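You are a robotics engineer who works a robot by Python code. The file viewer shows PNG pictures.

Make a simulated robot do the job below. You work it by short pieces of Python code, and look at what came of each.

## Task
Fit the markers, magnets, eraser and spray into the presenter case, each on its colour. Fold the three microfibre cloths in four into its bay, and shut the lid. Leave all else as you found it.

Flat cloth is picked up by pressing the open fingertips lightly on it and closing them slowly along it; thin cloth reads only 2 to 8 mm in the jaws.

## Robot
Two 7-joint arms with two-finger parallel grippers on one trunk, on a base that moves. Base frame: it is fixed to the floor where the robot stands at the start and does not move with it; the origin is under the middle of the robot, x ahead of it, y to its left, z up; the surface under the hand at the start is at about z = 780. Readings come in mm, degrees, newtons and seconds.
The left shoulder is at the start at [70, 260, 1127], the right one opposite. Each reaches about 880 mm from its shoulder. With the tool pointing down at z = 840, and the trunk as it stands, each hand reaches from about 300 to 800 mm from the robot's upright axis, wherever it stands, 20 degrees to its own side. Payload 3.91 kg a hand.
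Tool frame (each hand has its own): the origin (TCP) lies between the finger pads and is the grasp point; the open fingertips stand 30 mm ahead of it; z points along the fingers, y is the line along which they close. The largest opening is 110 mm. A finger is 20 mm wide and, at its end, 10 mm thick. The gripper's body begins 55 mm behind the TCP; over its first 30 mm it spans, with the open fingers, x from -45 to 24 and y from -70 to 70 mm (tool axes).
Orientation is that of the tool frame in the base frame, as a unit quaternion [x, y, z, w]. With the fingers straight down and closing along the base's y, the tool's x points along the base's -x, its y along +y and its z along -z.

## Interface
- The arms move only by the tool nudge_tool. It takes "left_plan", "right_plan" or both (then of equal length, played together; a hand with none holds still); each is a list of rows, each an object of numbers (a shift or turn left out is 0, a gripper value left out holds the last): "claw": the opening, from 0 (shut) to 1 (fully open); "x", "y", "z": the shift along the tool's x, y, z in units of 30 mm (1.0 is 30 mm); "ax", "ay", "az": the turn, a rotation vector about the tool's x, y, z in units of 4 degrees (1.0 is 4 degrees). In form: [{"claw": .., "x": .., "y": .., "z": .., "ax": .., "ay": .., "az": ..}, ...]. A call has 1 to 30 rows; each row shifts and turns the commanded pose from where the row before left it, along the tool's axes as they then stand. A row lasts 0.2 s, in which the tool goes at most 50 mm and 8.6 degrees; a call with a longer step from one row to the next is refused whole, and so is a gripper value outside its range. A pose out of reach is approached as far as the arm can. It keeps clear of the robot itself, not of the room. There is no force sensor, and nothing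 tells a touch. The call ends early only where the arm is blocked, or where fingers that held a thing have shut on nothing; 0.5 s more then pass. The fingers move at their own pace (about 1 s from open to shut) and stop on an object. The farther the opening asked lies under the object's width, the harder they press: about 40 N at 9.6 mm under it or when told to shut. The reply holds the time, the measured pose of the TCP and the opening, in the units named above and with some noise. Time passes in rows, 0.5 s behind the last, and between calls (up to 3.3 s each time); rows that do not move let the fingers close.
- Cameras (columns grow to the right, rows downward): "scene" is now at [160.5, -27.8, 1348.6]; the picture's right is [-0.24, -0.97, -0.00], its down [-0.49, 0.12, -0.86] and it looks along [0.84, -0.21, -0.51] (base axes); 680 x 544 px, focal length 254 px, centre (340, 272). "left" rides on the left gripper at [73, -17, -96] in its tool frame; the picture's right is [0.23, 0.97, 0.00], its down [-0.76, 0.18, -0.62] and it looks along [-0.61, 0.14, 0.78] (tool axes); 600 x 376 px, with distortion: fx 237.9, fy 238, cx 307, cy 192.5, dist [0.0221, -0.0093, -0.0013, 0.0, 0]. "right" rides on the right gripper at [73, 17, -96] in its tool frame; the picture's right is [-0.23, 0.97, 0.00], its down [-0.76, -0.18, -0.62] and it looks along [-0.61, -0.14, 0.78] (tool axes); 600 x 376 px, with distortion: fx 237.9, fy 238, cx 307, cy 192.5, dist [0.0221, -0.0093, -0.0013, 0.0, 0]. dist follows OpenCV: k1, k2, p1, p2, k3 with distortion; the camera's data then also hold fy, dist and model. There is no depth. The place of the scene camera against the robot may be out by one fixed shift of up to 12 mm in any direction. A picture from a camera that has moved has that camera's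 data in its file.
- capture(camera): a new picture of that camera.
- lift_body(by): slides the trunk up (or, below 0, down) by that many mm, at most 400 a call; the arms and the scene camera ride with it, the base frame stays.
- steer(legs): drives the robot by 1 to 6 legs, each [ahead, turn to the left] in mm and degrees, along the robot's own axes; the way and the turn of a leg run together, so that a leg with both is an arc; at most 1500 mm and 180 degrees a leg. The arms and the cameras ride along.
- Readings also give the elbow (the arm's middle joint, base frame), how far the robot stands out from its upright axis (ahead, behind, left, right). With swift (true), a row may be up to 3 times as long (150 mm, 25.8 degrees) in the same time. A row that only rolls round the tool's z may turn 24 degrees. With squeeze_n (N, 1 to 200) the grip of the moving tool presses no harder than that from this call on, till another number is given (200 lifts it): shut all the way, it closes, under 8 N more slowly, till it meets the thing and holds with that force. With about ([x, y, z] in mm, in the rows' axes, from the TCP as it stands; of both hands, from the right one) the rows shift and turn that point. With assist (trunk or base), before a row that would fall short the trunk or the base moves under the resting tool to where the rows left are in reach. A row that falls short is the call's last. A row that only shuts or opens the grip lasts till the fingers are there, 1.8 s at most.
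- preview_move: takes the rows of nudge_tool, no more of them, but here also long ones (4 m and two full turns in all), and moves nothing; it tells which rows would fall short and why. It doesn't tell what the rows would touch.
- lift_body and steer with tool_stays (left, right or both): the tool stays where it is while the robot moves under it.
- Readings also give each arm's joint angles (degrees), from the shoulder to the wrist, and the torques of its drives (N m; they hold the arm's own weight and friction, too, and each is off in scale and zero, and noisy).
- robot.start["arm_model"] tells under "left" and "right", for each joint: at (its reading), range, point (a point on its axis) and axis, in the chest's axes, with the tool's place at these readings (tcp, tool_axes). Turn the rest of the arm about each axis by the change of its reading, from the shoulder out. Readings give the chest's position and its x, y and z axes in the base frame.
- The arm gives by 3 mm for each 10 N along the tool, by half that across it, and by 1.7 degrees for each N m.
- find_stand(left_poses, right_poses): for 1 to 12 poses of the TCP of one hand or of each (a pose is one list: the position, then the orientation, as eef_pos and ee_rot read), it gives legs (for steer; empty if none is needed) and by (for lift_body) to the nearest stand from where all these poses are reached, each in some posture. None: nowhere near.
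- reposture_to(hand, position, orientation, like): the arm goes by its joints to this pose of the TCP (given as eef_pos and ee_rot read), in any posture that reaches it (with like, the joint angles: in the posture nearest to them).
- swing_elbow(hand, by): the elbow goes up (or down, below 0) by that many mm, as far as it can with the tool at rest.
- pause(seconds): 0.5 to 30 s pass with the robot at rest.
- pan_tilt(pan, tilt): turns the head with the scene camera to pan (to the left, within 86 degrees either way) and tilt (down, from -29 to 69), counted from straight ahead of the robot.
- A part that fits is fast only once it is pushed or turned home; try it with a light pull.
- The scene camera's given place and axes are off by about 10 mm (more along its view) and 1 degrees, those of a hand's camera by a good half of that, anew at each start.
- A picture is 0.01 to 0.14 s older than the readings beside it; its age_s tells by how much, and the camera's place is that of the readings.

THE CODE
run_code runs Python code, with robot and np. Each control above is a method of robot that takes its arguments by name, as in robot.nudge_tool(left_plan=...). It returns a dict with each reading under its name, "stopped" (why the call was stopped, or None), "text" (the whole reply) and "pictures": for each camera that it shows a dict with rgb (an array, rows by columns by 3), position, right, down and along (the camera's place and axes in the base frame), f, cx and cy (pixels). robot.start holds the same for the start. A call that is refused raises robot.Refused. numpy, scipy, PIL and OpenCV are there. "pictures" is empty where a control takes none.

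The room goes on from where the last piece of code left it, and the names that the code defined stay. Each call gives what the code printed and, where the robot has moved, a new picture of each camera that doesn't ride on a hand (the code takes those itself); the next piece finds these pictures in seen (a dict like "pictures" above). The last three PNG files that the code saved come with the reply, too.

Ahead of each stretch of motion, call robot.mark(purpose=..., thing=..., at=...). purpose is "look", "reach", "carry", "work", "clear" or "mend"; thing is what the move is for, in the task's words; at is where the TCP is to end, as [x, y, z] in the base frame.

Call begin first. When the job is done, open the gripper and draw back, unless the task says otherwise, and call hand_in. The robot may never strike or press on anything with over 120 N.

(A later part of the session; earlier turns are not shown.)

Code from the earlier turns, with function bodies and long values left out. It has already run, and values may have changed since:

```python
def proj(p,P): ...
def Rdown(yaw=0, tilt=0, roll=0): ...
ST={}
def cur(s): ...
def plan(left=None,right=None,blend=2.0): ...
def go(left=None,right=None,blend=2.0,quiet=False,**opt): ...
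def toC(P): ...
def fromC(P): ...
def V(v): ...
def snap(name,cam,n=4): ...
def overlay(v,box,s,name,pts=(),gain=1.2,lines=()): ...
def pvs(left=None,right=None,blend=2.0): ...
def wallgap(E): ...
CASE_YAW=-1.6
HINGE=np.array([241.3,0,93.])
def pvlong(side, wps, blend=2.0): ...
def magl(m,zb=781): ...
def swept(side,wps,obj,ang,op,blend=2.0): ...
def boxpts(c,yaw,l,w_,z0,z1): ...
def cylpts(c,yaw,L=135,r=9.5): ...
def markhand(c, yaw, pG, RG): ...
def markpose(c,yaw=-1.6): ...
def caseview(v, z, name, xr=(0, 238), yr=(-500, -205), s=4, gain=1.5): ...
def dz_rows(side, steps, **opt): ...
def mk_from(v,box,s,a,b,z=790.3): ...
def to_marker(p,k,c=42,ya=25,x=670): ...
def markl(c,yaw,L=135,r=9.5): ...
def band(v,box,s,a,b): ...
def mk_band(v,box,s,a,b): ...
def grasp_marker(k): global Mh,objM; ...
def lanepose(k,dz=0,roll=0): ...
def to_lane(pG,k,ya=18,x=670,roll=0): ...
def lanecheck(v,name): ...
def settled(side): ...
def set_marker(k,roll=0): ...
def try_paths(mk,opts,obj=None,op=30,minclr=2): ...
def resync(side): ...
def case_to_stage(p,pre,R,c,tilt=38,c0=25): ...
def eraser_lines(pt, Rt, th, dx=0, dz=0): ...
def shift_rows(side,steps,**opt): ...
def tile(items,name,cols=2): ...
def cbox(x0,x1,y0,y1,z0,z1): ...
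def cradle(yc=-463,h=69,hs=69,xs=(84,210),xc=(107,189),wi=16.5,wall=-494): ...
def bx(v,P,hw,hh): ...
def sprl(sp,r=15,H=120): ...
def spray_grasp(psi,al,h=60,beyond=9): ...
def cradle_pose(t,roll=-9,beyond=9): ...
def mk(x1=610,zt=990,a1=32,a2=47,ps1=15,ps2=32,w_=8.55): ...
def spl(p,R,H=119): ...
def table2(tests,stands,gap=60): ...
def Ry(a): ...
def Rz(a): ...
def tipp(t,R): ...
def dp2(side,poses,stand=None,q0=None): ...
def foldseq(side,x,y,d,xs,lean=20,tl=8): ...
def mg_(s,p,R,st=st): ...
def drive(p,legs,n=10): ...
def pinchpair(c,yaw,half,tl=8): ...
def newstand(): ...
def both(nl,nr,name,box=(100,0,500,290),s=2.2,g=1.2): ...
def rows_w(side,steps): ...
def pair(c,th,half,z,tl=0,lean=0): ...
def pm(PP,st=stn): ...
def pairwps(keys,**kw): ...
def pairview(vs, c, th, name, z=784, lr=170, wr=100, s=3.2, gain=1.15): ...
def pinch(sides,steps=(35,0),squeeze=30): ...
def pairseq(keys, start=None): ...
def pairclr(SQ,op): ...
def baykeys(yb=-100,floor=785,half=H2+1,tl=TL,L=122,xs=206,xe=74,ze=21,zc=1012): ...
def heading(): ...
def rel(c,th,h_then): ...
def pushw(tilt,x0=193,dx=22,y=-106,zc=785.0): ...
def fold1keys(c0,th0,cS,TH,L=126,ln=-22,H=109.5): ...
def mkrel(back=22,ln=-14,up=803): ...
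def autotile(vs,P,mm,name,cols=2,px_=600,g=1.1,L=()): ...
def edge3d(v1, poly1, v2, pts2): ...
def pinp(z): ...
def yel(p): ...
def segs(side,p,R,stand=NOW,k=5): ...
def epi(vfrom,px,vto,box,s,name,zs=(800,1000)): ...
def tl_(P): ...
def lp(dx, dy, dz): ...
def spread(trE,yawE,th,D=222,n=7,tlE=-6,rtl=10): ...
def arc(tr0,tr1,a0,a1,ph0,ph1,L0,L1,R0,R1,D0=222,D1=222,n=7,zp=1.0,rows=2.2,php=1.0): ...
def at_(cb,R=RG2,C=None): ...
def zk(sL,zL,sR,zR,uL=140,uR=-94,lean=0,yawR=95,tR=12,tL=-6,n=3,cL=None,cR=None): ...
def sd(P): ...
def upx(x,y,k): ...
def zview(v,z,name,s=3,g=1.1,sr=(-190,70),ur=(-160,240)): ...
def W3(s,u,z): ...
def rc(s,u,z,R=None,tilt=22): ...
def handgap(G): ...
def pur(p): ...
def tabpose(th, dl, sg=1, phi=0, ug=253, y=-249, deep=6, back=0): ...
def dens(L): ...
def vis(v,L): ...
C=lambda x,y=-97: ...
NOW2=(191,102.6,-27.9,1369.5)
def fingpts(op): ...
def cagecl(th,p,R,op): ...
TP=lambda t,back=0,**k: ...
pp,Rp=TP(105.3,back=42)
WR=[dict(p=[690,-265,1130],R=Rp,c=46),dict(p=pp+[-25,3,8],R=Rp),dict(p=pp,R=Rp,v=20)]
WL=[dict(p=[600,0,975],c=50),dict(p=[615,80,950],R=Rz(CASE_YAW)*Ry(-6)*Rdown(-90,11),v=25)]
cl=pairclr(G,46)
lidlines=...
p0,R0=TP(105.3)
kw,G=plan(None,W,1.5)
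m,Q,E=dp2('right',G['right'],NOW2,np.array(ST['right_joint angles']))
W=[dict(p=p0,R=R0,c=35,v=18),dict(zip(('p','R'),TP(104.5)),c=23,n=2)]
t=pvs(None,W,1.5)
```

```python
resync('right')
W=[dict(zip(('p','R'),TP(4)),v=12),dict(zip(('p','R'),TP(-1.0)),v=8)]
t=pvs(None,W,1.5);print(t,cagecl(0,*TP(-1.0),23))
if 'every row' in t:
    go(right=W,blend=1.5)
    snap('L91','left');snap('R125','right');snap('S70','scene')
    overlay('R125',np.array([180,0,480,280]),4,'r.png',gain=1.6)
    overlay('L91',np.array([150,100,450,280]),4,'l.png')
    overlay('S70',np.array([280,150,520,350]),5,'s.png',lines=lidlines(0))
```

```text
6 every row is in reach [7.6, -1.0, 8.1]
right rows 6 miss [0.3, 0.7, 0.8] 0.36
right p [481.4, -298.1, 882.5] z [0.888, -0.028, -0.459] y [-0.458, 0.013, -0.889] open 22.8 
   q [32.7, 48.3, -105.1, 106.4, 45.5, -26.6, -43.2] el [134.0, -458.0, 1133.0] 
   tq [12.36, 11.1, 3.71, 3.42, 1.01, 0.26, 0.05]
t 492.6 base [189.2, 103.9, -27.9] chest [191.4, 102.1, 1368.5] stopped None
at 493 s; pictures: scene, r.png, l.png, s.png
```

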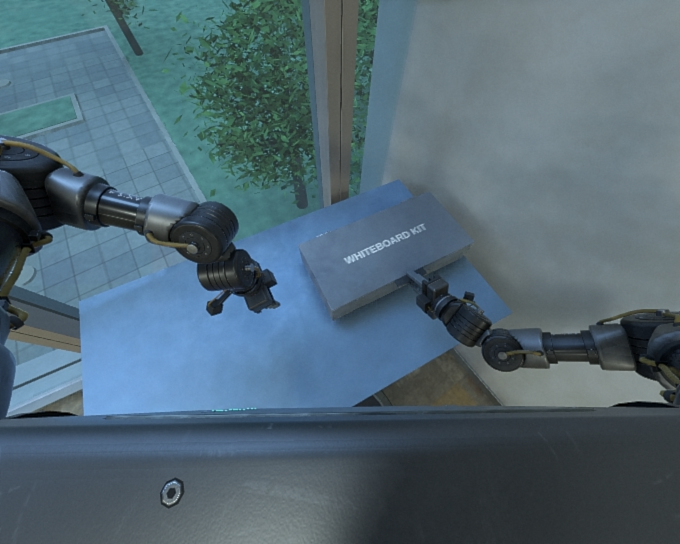

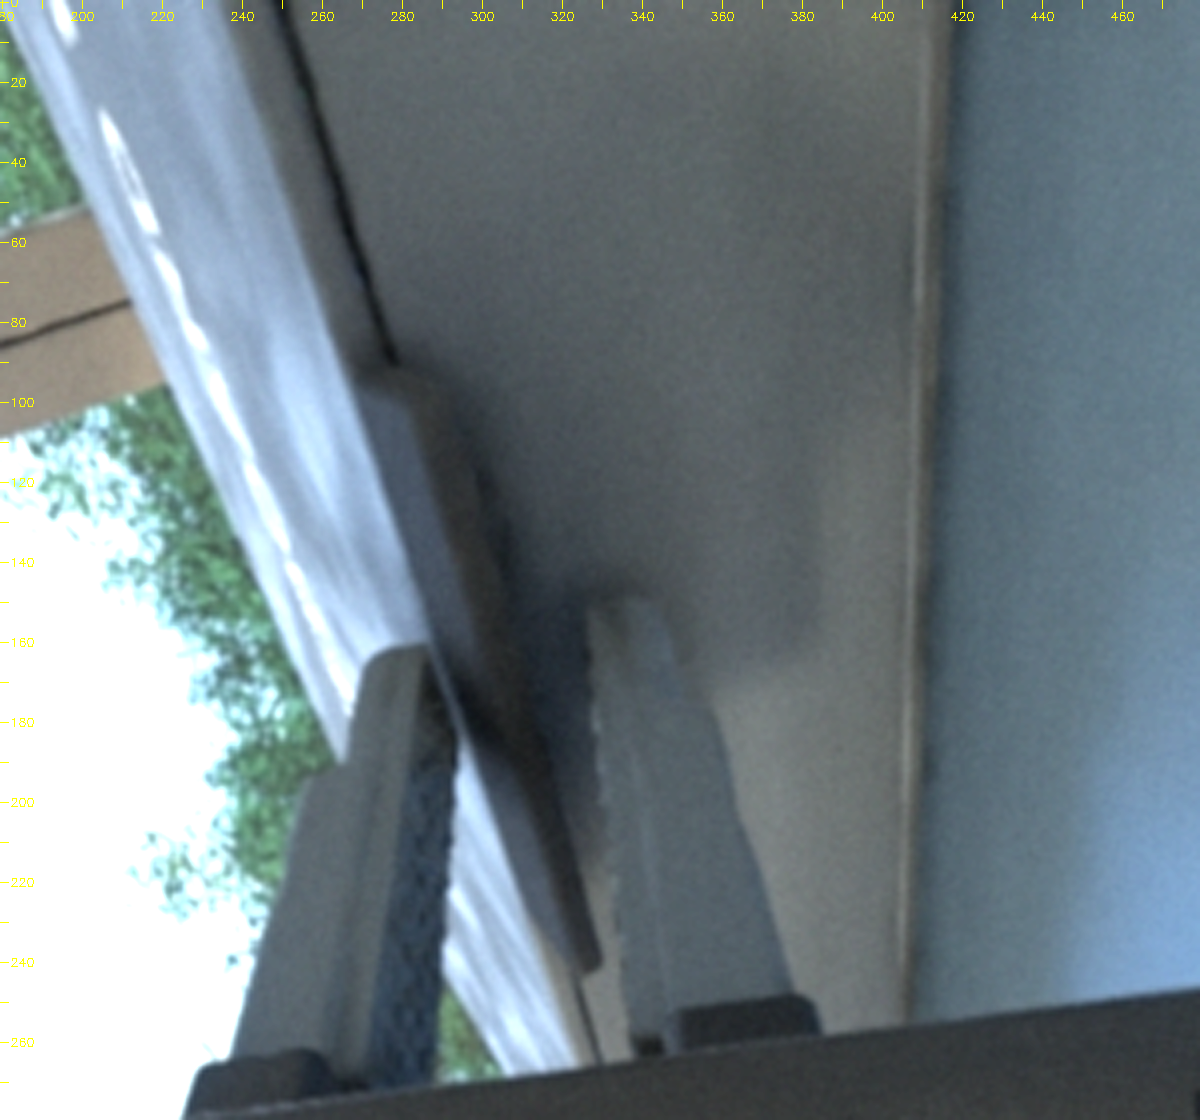

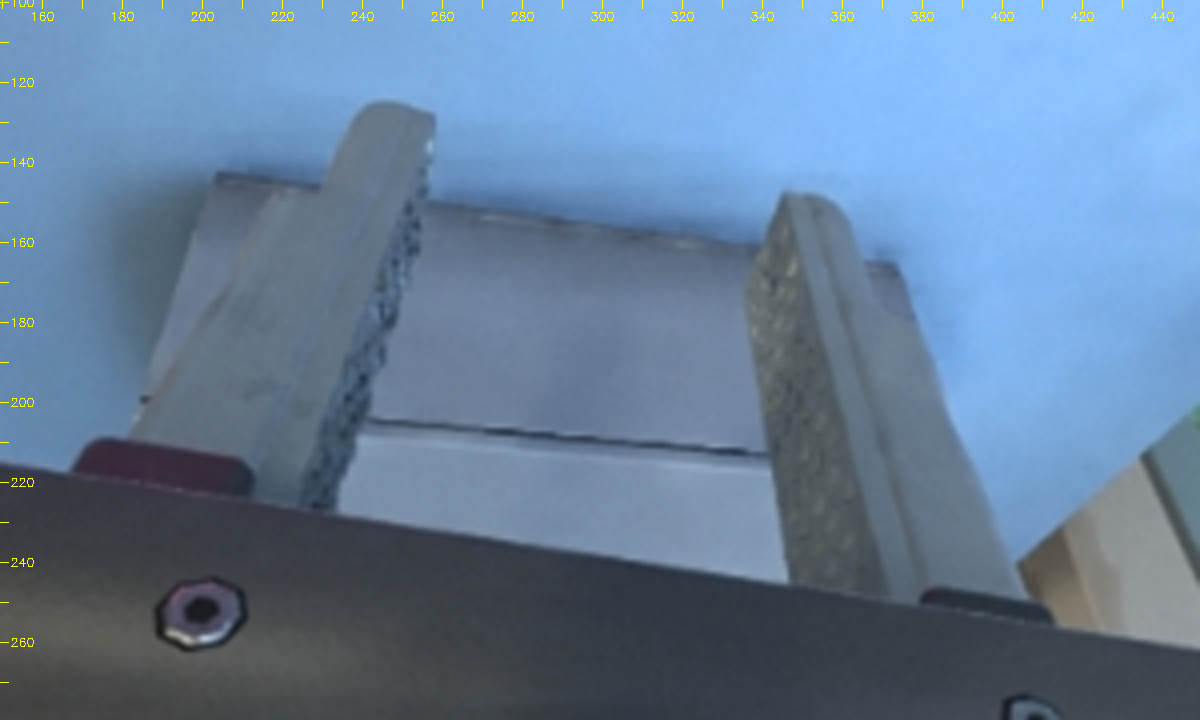

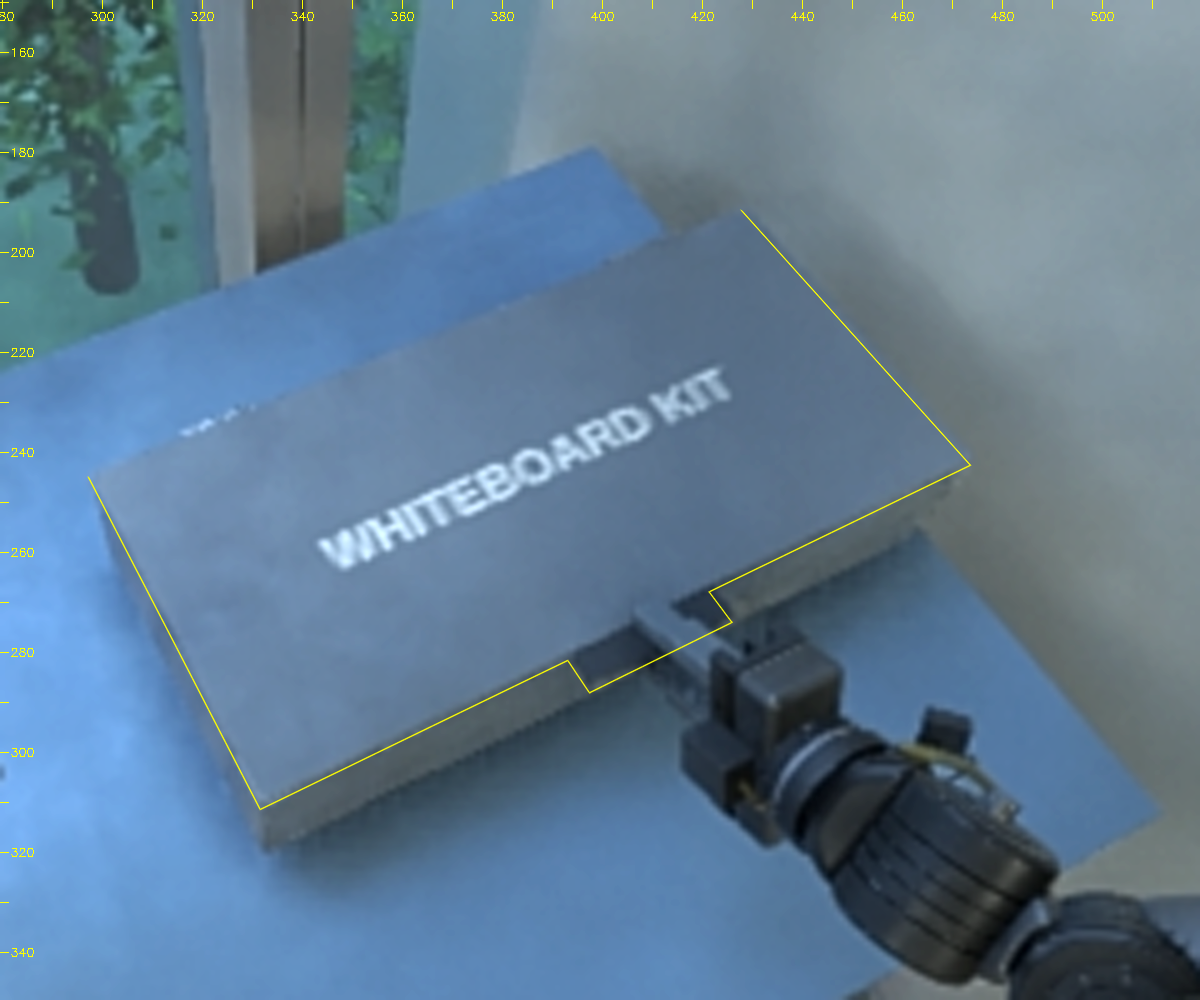

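```python
from scipy.ndimage import map_coordinates
snap('L92','left',12);snap('R126','right',12)
def prof(v,f,zs):
    p=V(v);g=p['rgb'].astype(float).mean(2)
    out=[]
    for z in zs:
        uv=proj(p,np.array([fromC(q) for q in f(z)]));out.append(map_coordinates(g,[uv[:,1],uv[:,0]],order=1).mean())
    return np.array(out)
zs=np.arange(78,106,.5)
import PIL.ImageDraw
for x0 in(95,120,145,170,195):
    pr=prof('L92',lambda z:[(x,0,z) for x in np.linspace(x0-10,x0+10,21)],zs)
    base=np.median(pr[:10]);k=pr.argmin();m=np.abs(zs-zs[k])<3
    print('side x',x0,'z',zs[k],'dark width mm',round(((base-pr[m]).clip(0)).sum()*.5/(base-30),2),pr[::2].round().astype(int).tolist())
for y0 in(-345,-325,-310):
    pr=prof('R126',lambda z:[(0,y,z) for y in np.linspace(y0-4,y0+4,9)],zs)
    base=np.median(pr[:10]);k=pr.argmin();m=np.abs(zs-zs[k])<3
    print('front y',y0,'z',zs[k],'dark width mm',round(((base-pr[m]).clip(0)).sum()*.5/(base-10),2),pr[::2].round().astype(int).tolist())
overlay('L92',np.array([170,185,400,235]),6,'l.png')
```

```text
side x 95 z 94.0 dark width mm 1.47 [106, 106, 106, 106, 106, 106, 106, 106, 106, 106, 106, 106, 107, 108, 101, 75, 64, 79, 98, 105, 110, 118, 125, 124, 120, 119, 119, 119]
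side x 120 z 94.0 dark width mm 1.41 [103, 103, 103, 103, 103, 103, 103, 103, 103, 103, 103, 103, 104, 104, 100, 81, 66, 76, 91, 99, 104, 113, 120, 121, 118, 117, 117, 117]
side x 145 z 94.0 dark width mm 1.53 [112, 112, 112, 112, 113, 113, 113, 113, 113, 114, 114, 114, 115, 114, 101, 79, 68, 86, 102, 109, 114, 125, 132, 131, 128, 127, 126, 126]
side x 170 z 93.5 dark width mm 1.54 [100, 100, 99, 99, 99, 98, 98, 97, 97, 96, 95, 95, 95, 94, 86, 71, 68, 78, 88, 93, 98, 105, 111, 110, 108, 107, 107, 107]
side x 195 z 80.0 dark width mm 0.03 [78, 77, 76, 77, 78, 78, 77, 78, 78, 77, 77, 78, 78, 77, 77, 77, 77, 77, 77, 78, 78, 78, 78, 78, 77, 77, 77, 77]
front y -345 z 78.0 dark width mm -0.0 [0, 0, 0, 0, 0, 0, 0, 0, 0, 0, 0, 0, 0, 0, 0, 0, 0, 0, 0, 0, 0, 0, 0, 0, 0, 0, 0, 0]
front y -325 z 92.5 dark width mm 1.83 [65, 64, 64, 64, 64, 63, 63, 64, 63, 63, 62, 62, 62, 55, 30, 31, 49, 57, 59, 61, 69, 88, 98, 100, 104, 110, 115, 112]
front y -310 z 92.5 dark width mm 1.87 [59, 59, 59, 59, 59, 59, 59, 58, 58, 58, 58, 58, 58, 51, 26, 27, 46, 53, 55, 57, 65, 92, 107, 105, 109, 115, 117, 118]
at 493 s; pictures: l.png
```

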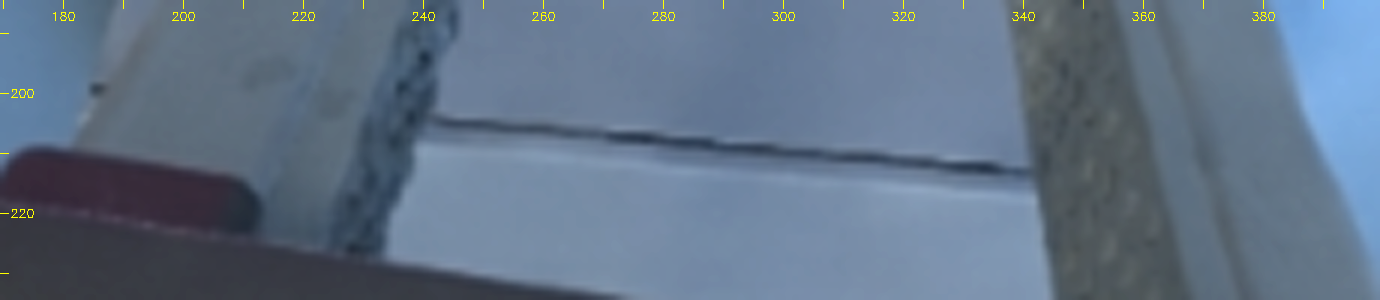

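```python
resync('right')
p,R=cur('right');z=R.as_matrix()[:,2]
W=[dict(p=p-14*z,c=36,n=2),dict(p=p-50*z,c=60,v=25),dict(p=p-105*z+[0,-8,35],c=70,v=30)]
t=pvs(None,W,1.5);print(t)
kw,G=plan(None,W,1.5);print([cagecl(0,g[0],g[1],max(23,g[2]-10)) for g in G['right']])
if 'every row' in t:
    robot.mark(purpose='clear',thing='lid',at=W[-1]['p'].round().tolist())
    go(right=W,blend=1.5)
    snap('L93','left');snap('R127','right');snap('S71','scene')
    overlay('R127',np.array([0,0,600,376]),2,'r.png',gain=1.3)
    overlay('L93',np.array([150,100,450,280]),4,'l.png')
    overlay('S71',np.array([60,150,540,420]),2.8,'s.png',lines=lidlines(0))
```

```text
8 every row is in reach
[[6.6, 0.8, 10.0], [7.7, 4.4, 15.0], [15.0, 15.8, 28.0], [28.6, 31.1, 49.0], [47.3, 53.9, 72.6], [68.9, 82.2, 95.2], [90.5, 107.0, 116.7], [98.8, 116.0, 124.9]]
right rows 8 miss [-0.5, 0.6, 0.9] 0.36
right p [388.1, -303.5, 966.2] z [0.887, -0.029, -0.461] y [-0.461, 0.01, -0.887] open 68.7 
   q [27.9, 63.4, -107.9, 129.4, 54.5, -25.7, -57.6] el [54.0, -486.0, 1191.0] 
   tq [7.05, 15.21, 2.22, 4.23, 0.9, 0.75, -0.03]
t 494.7 base [189.2, 103.9, -27.9] chest [191.1, 102.5, 1368.4] stopped None
at 495 s; pictures: scene, r.png, l.png, s.png
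```

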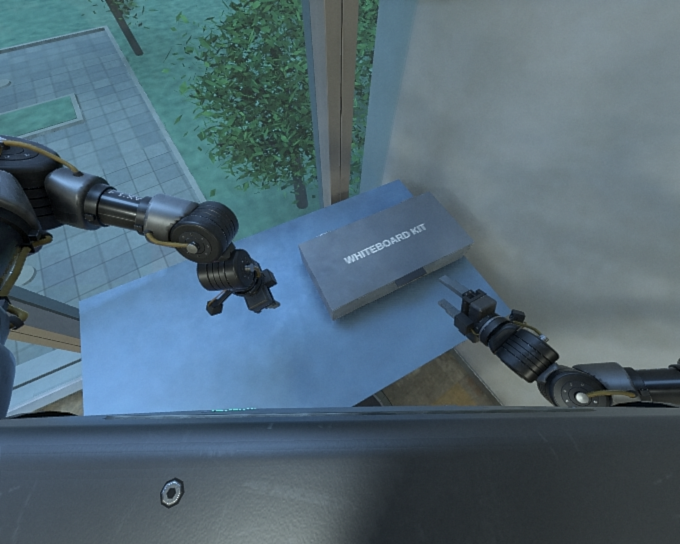

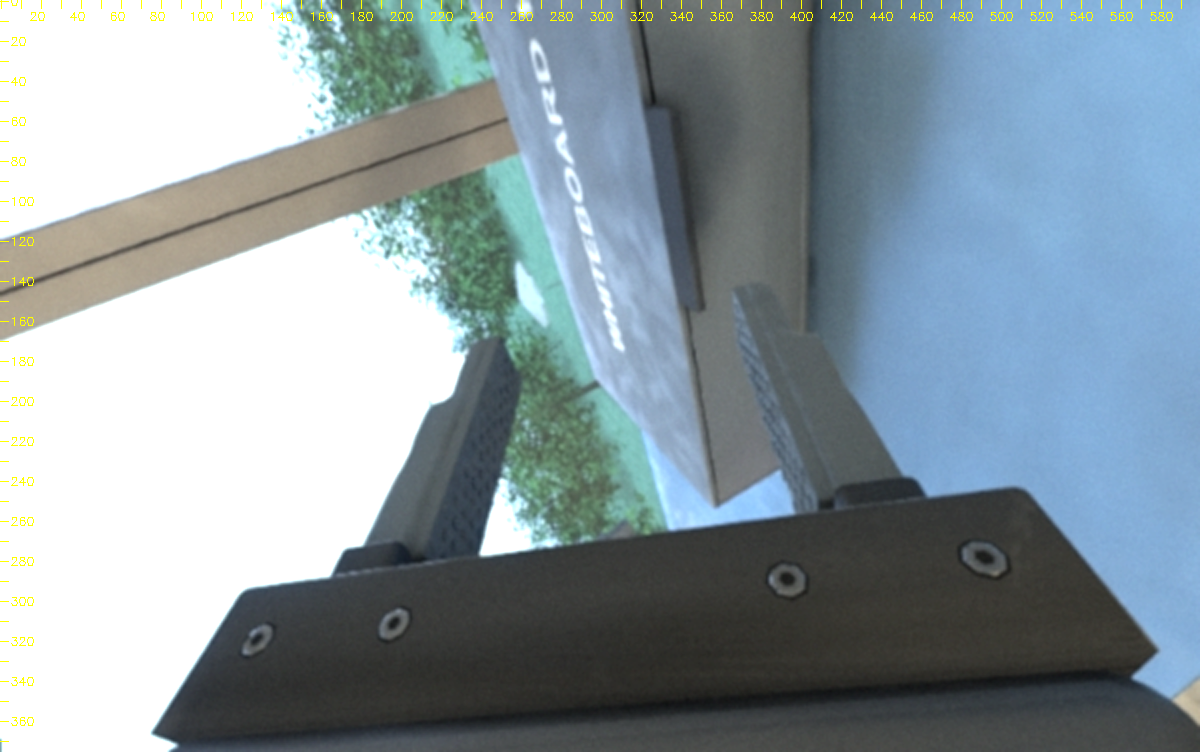

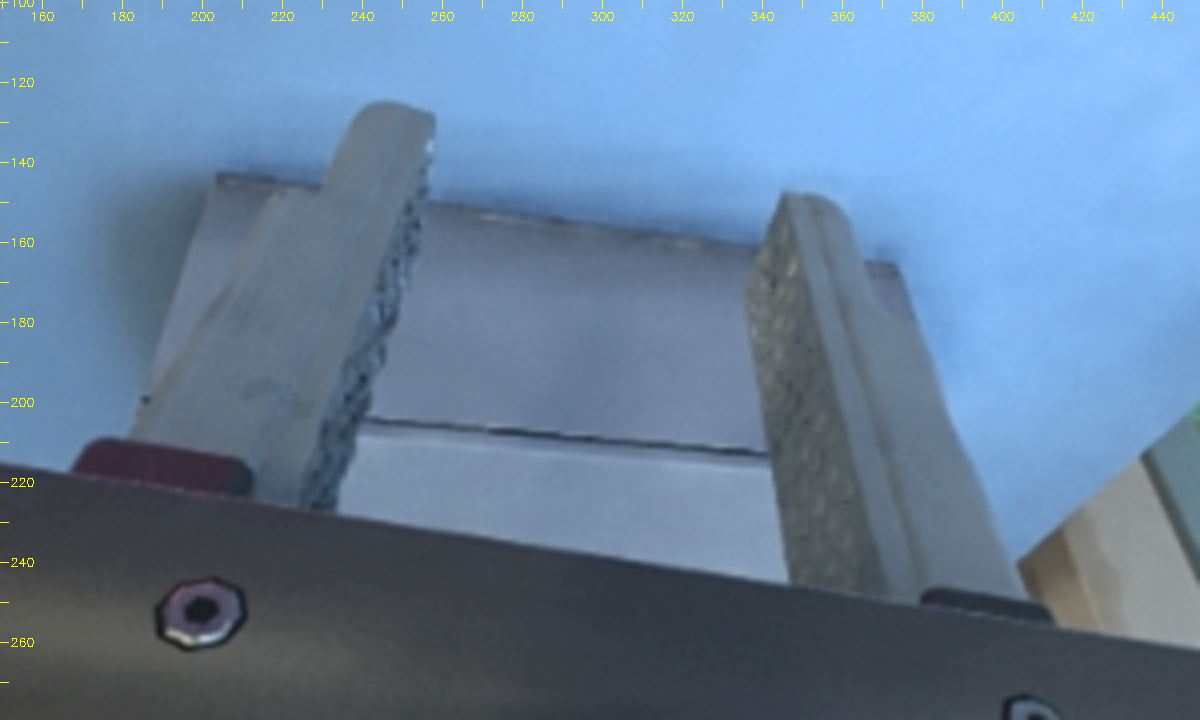

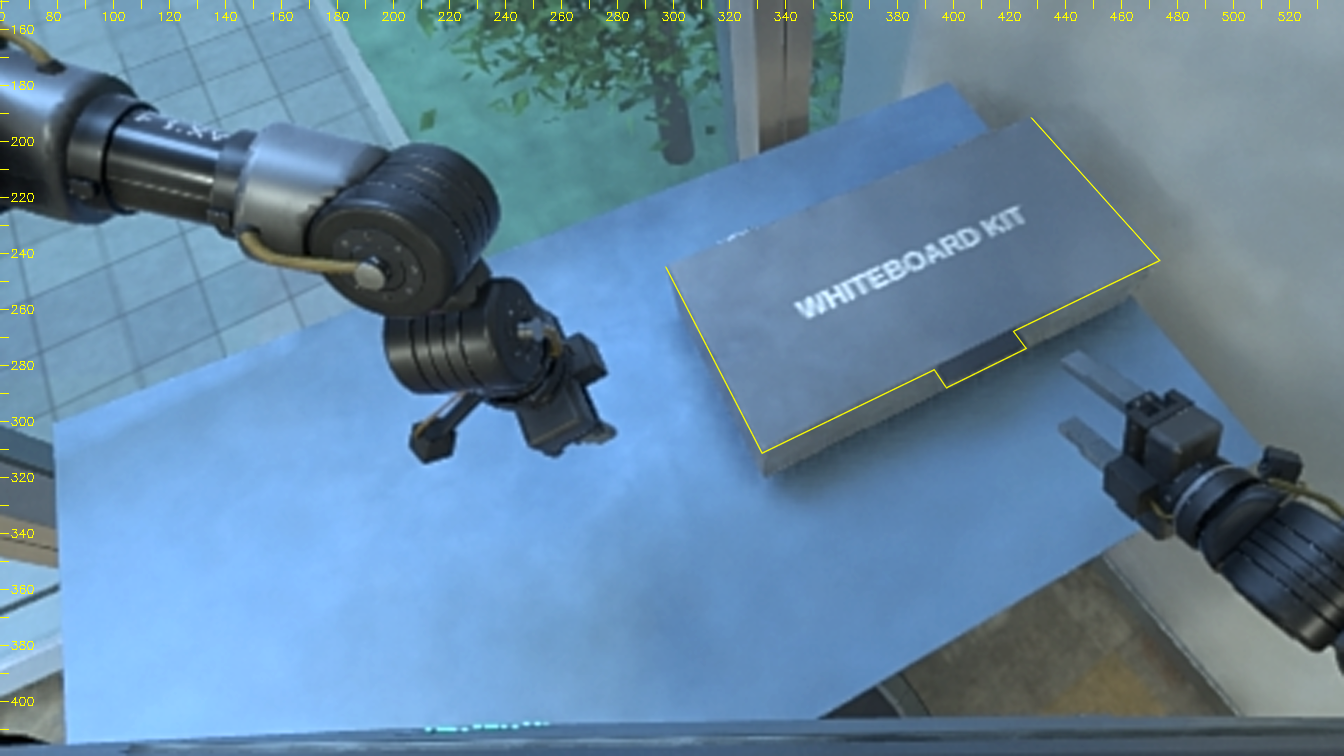

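Request:
hand_in()

```text
Handed in.
```

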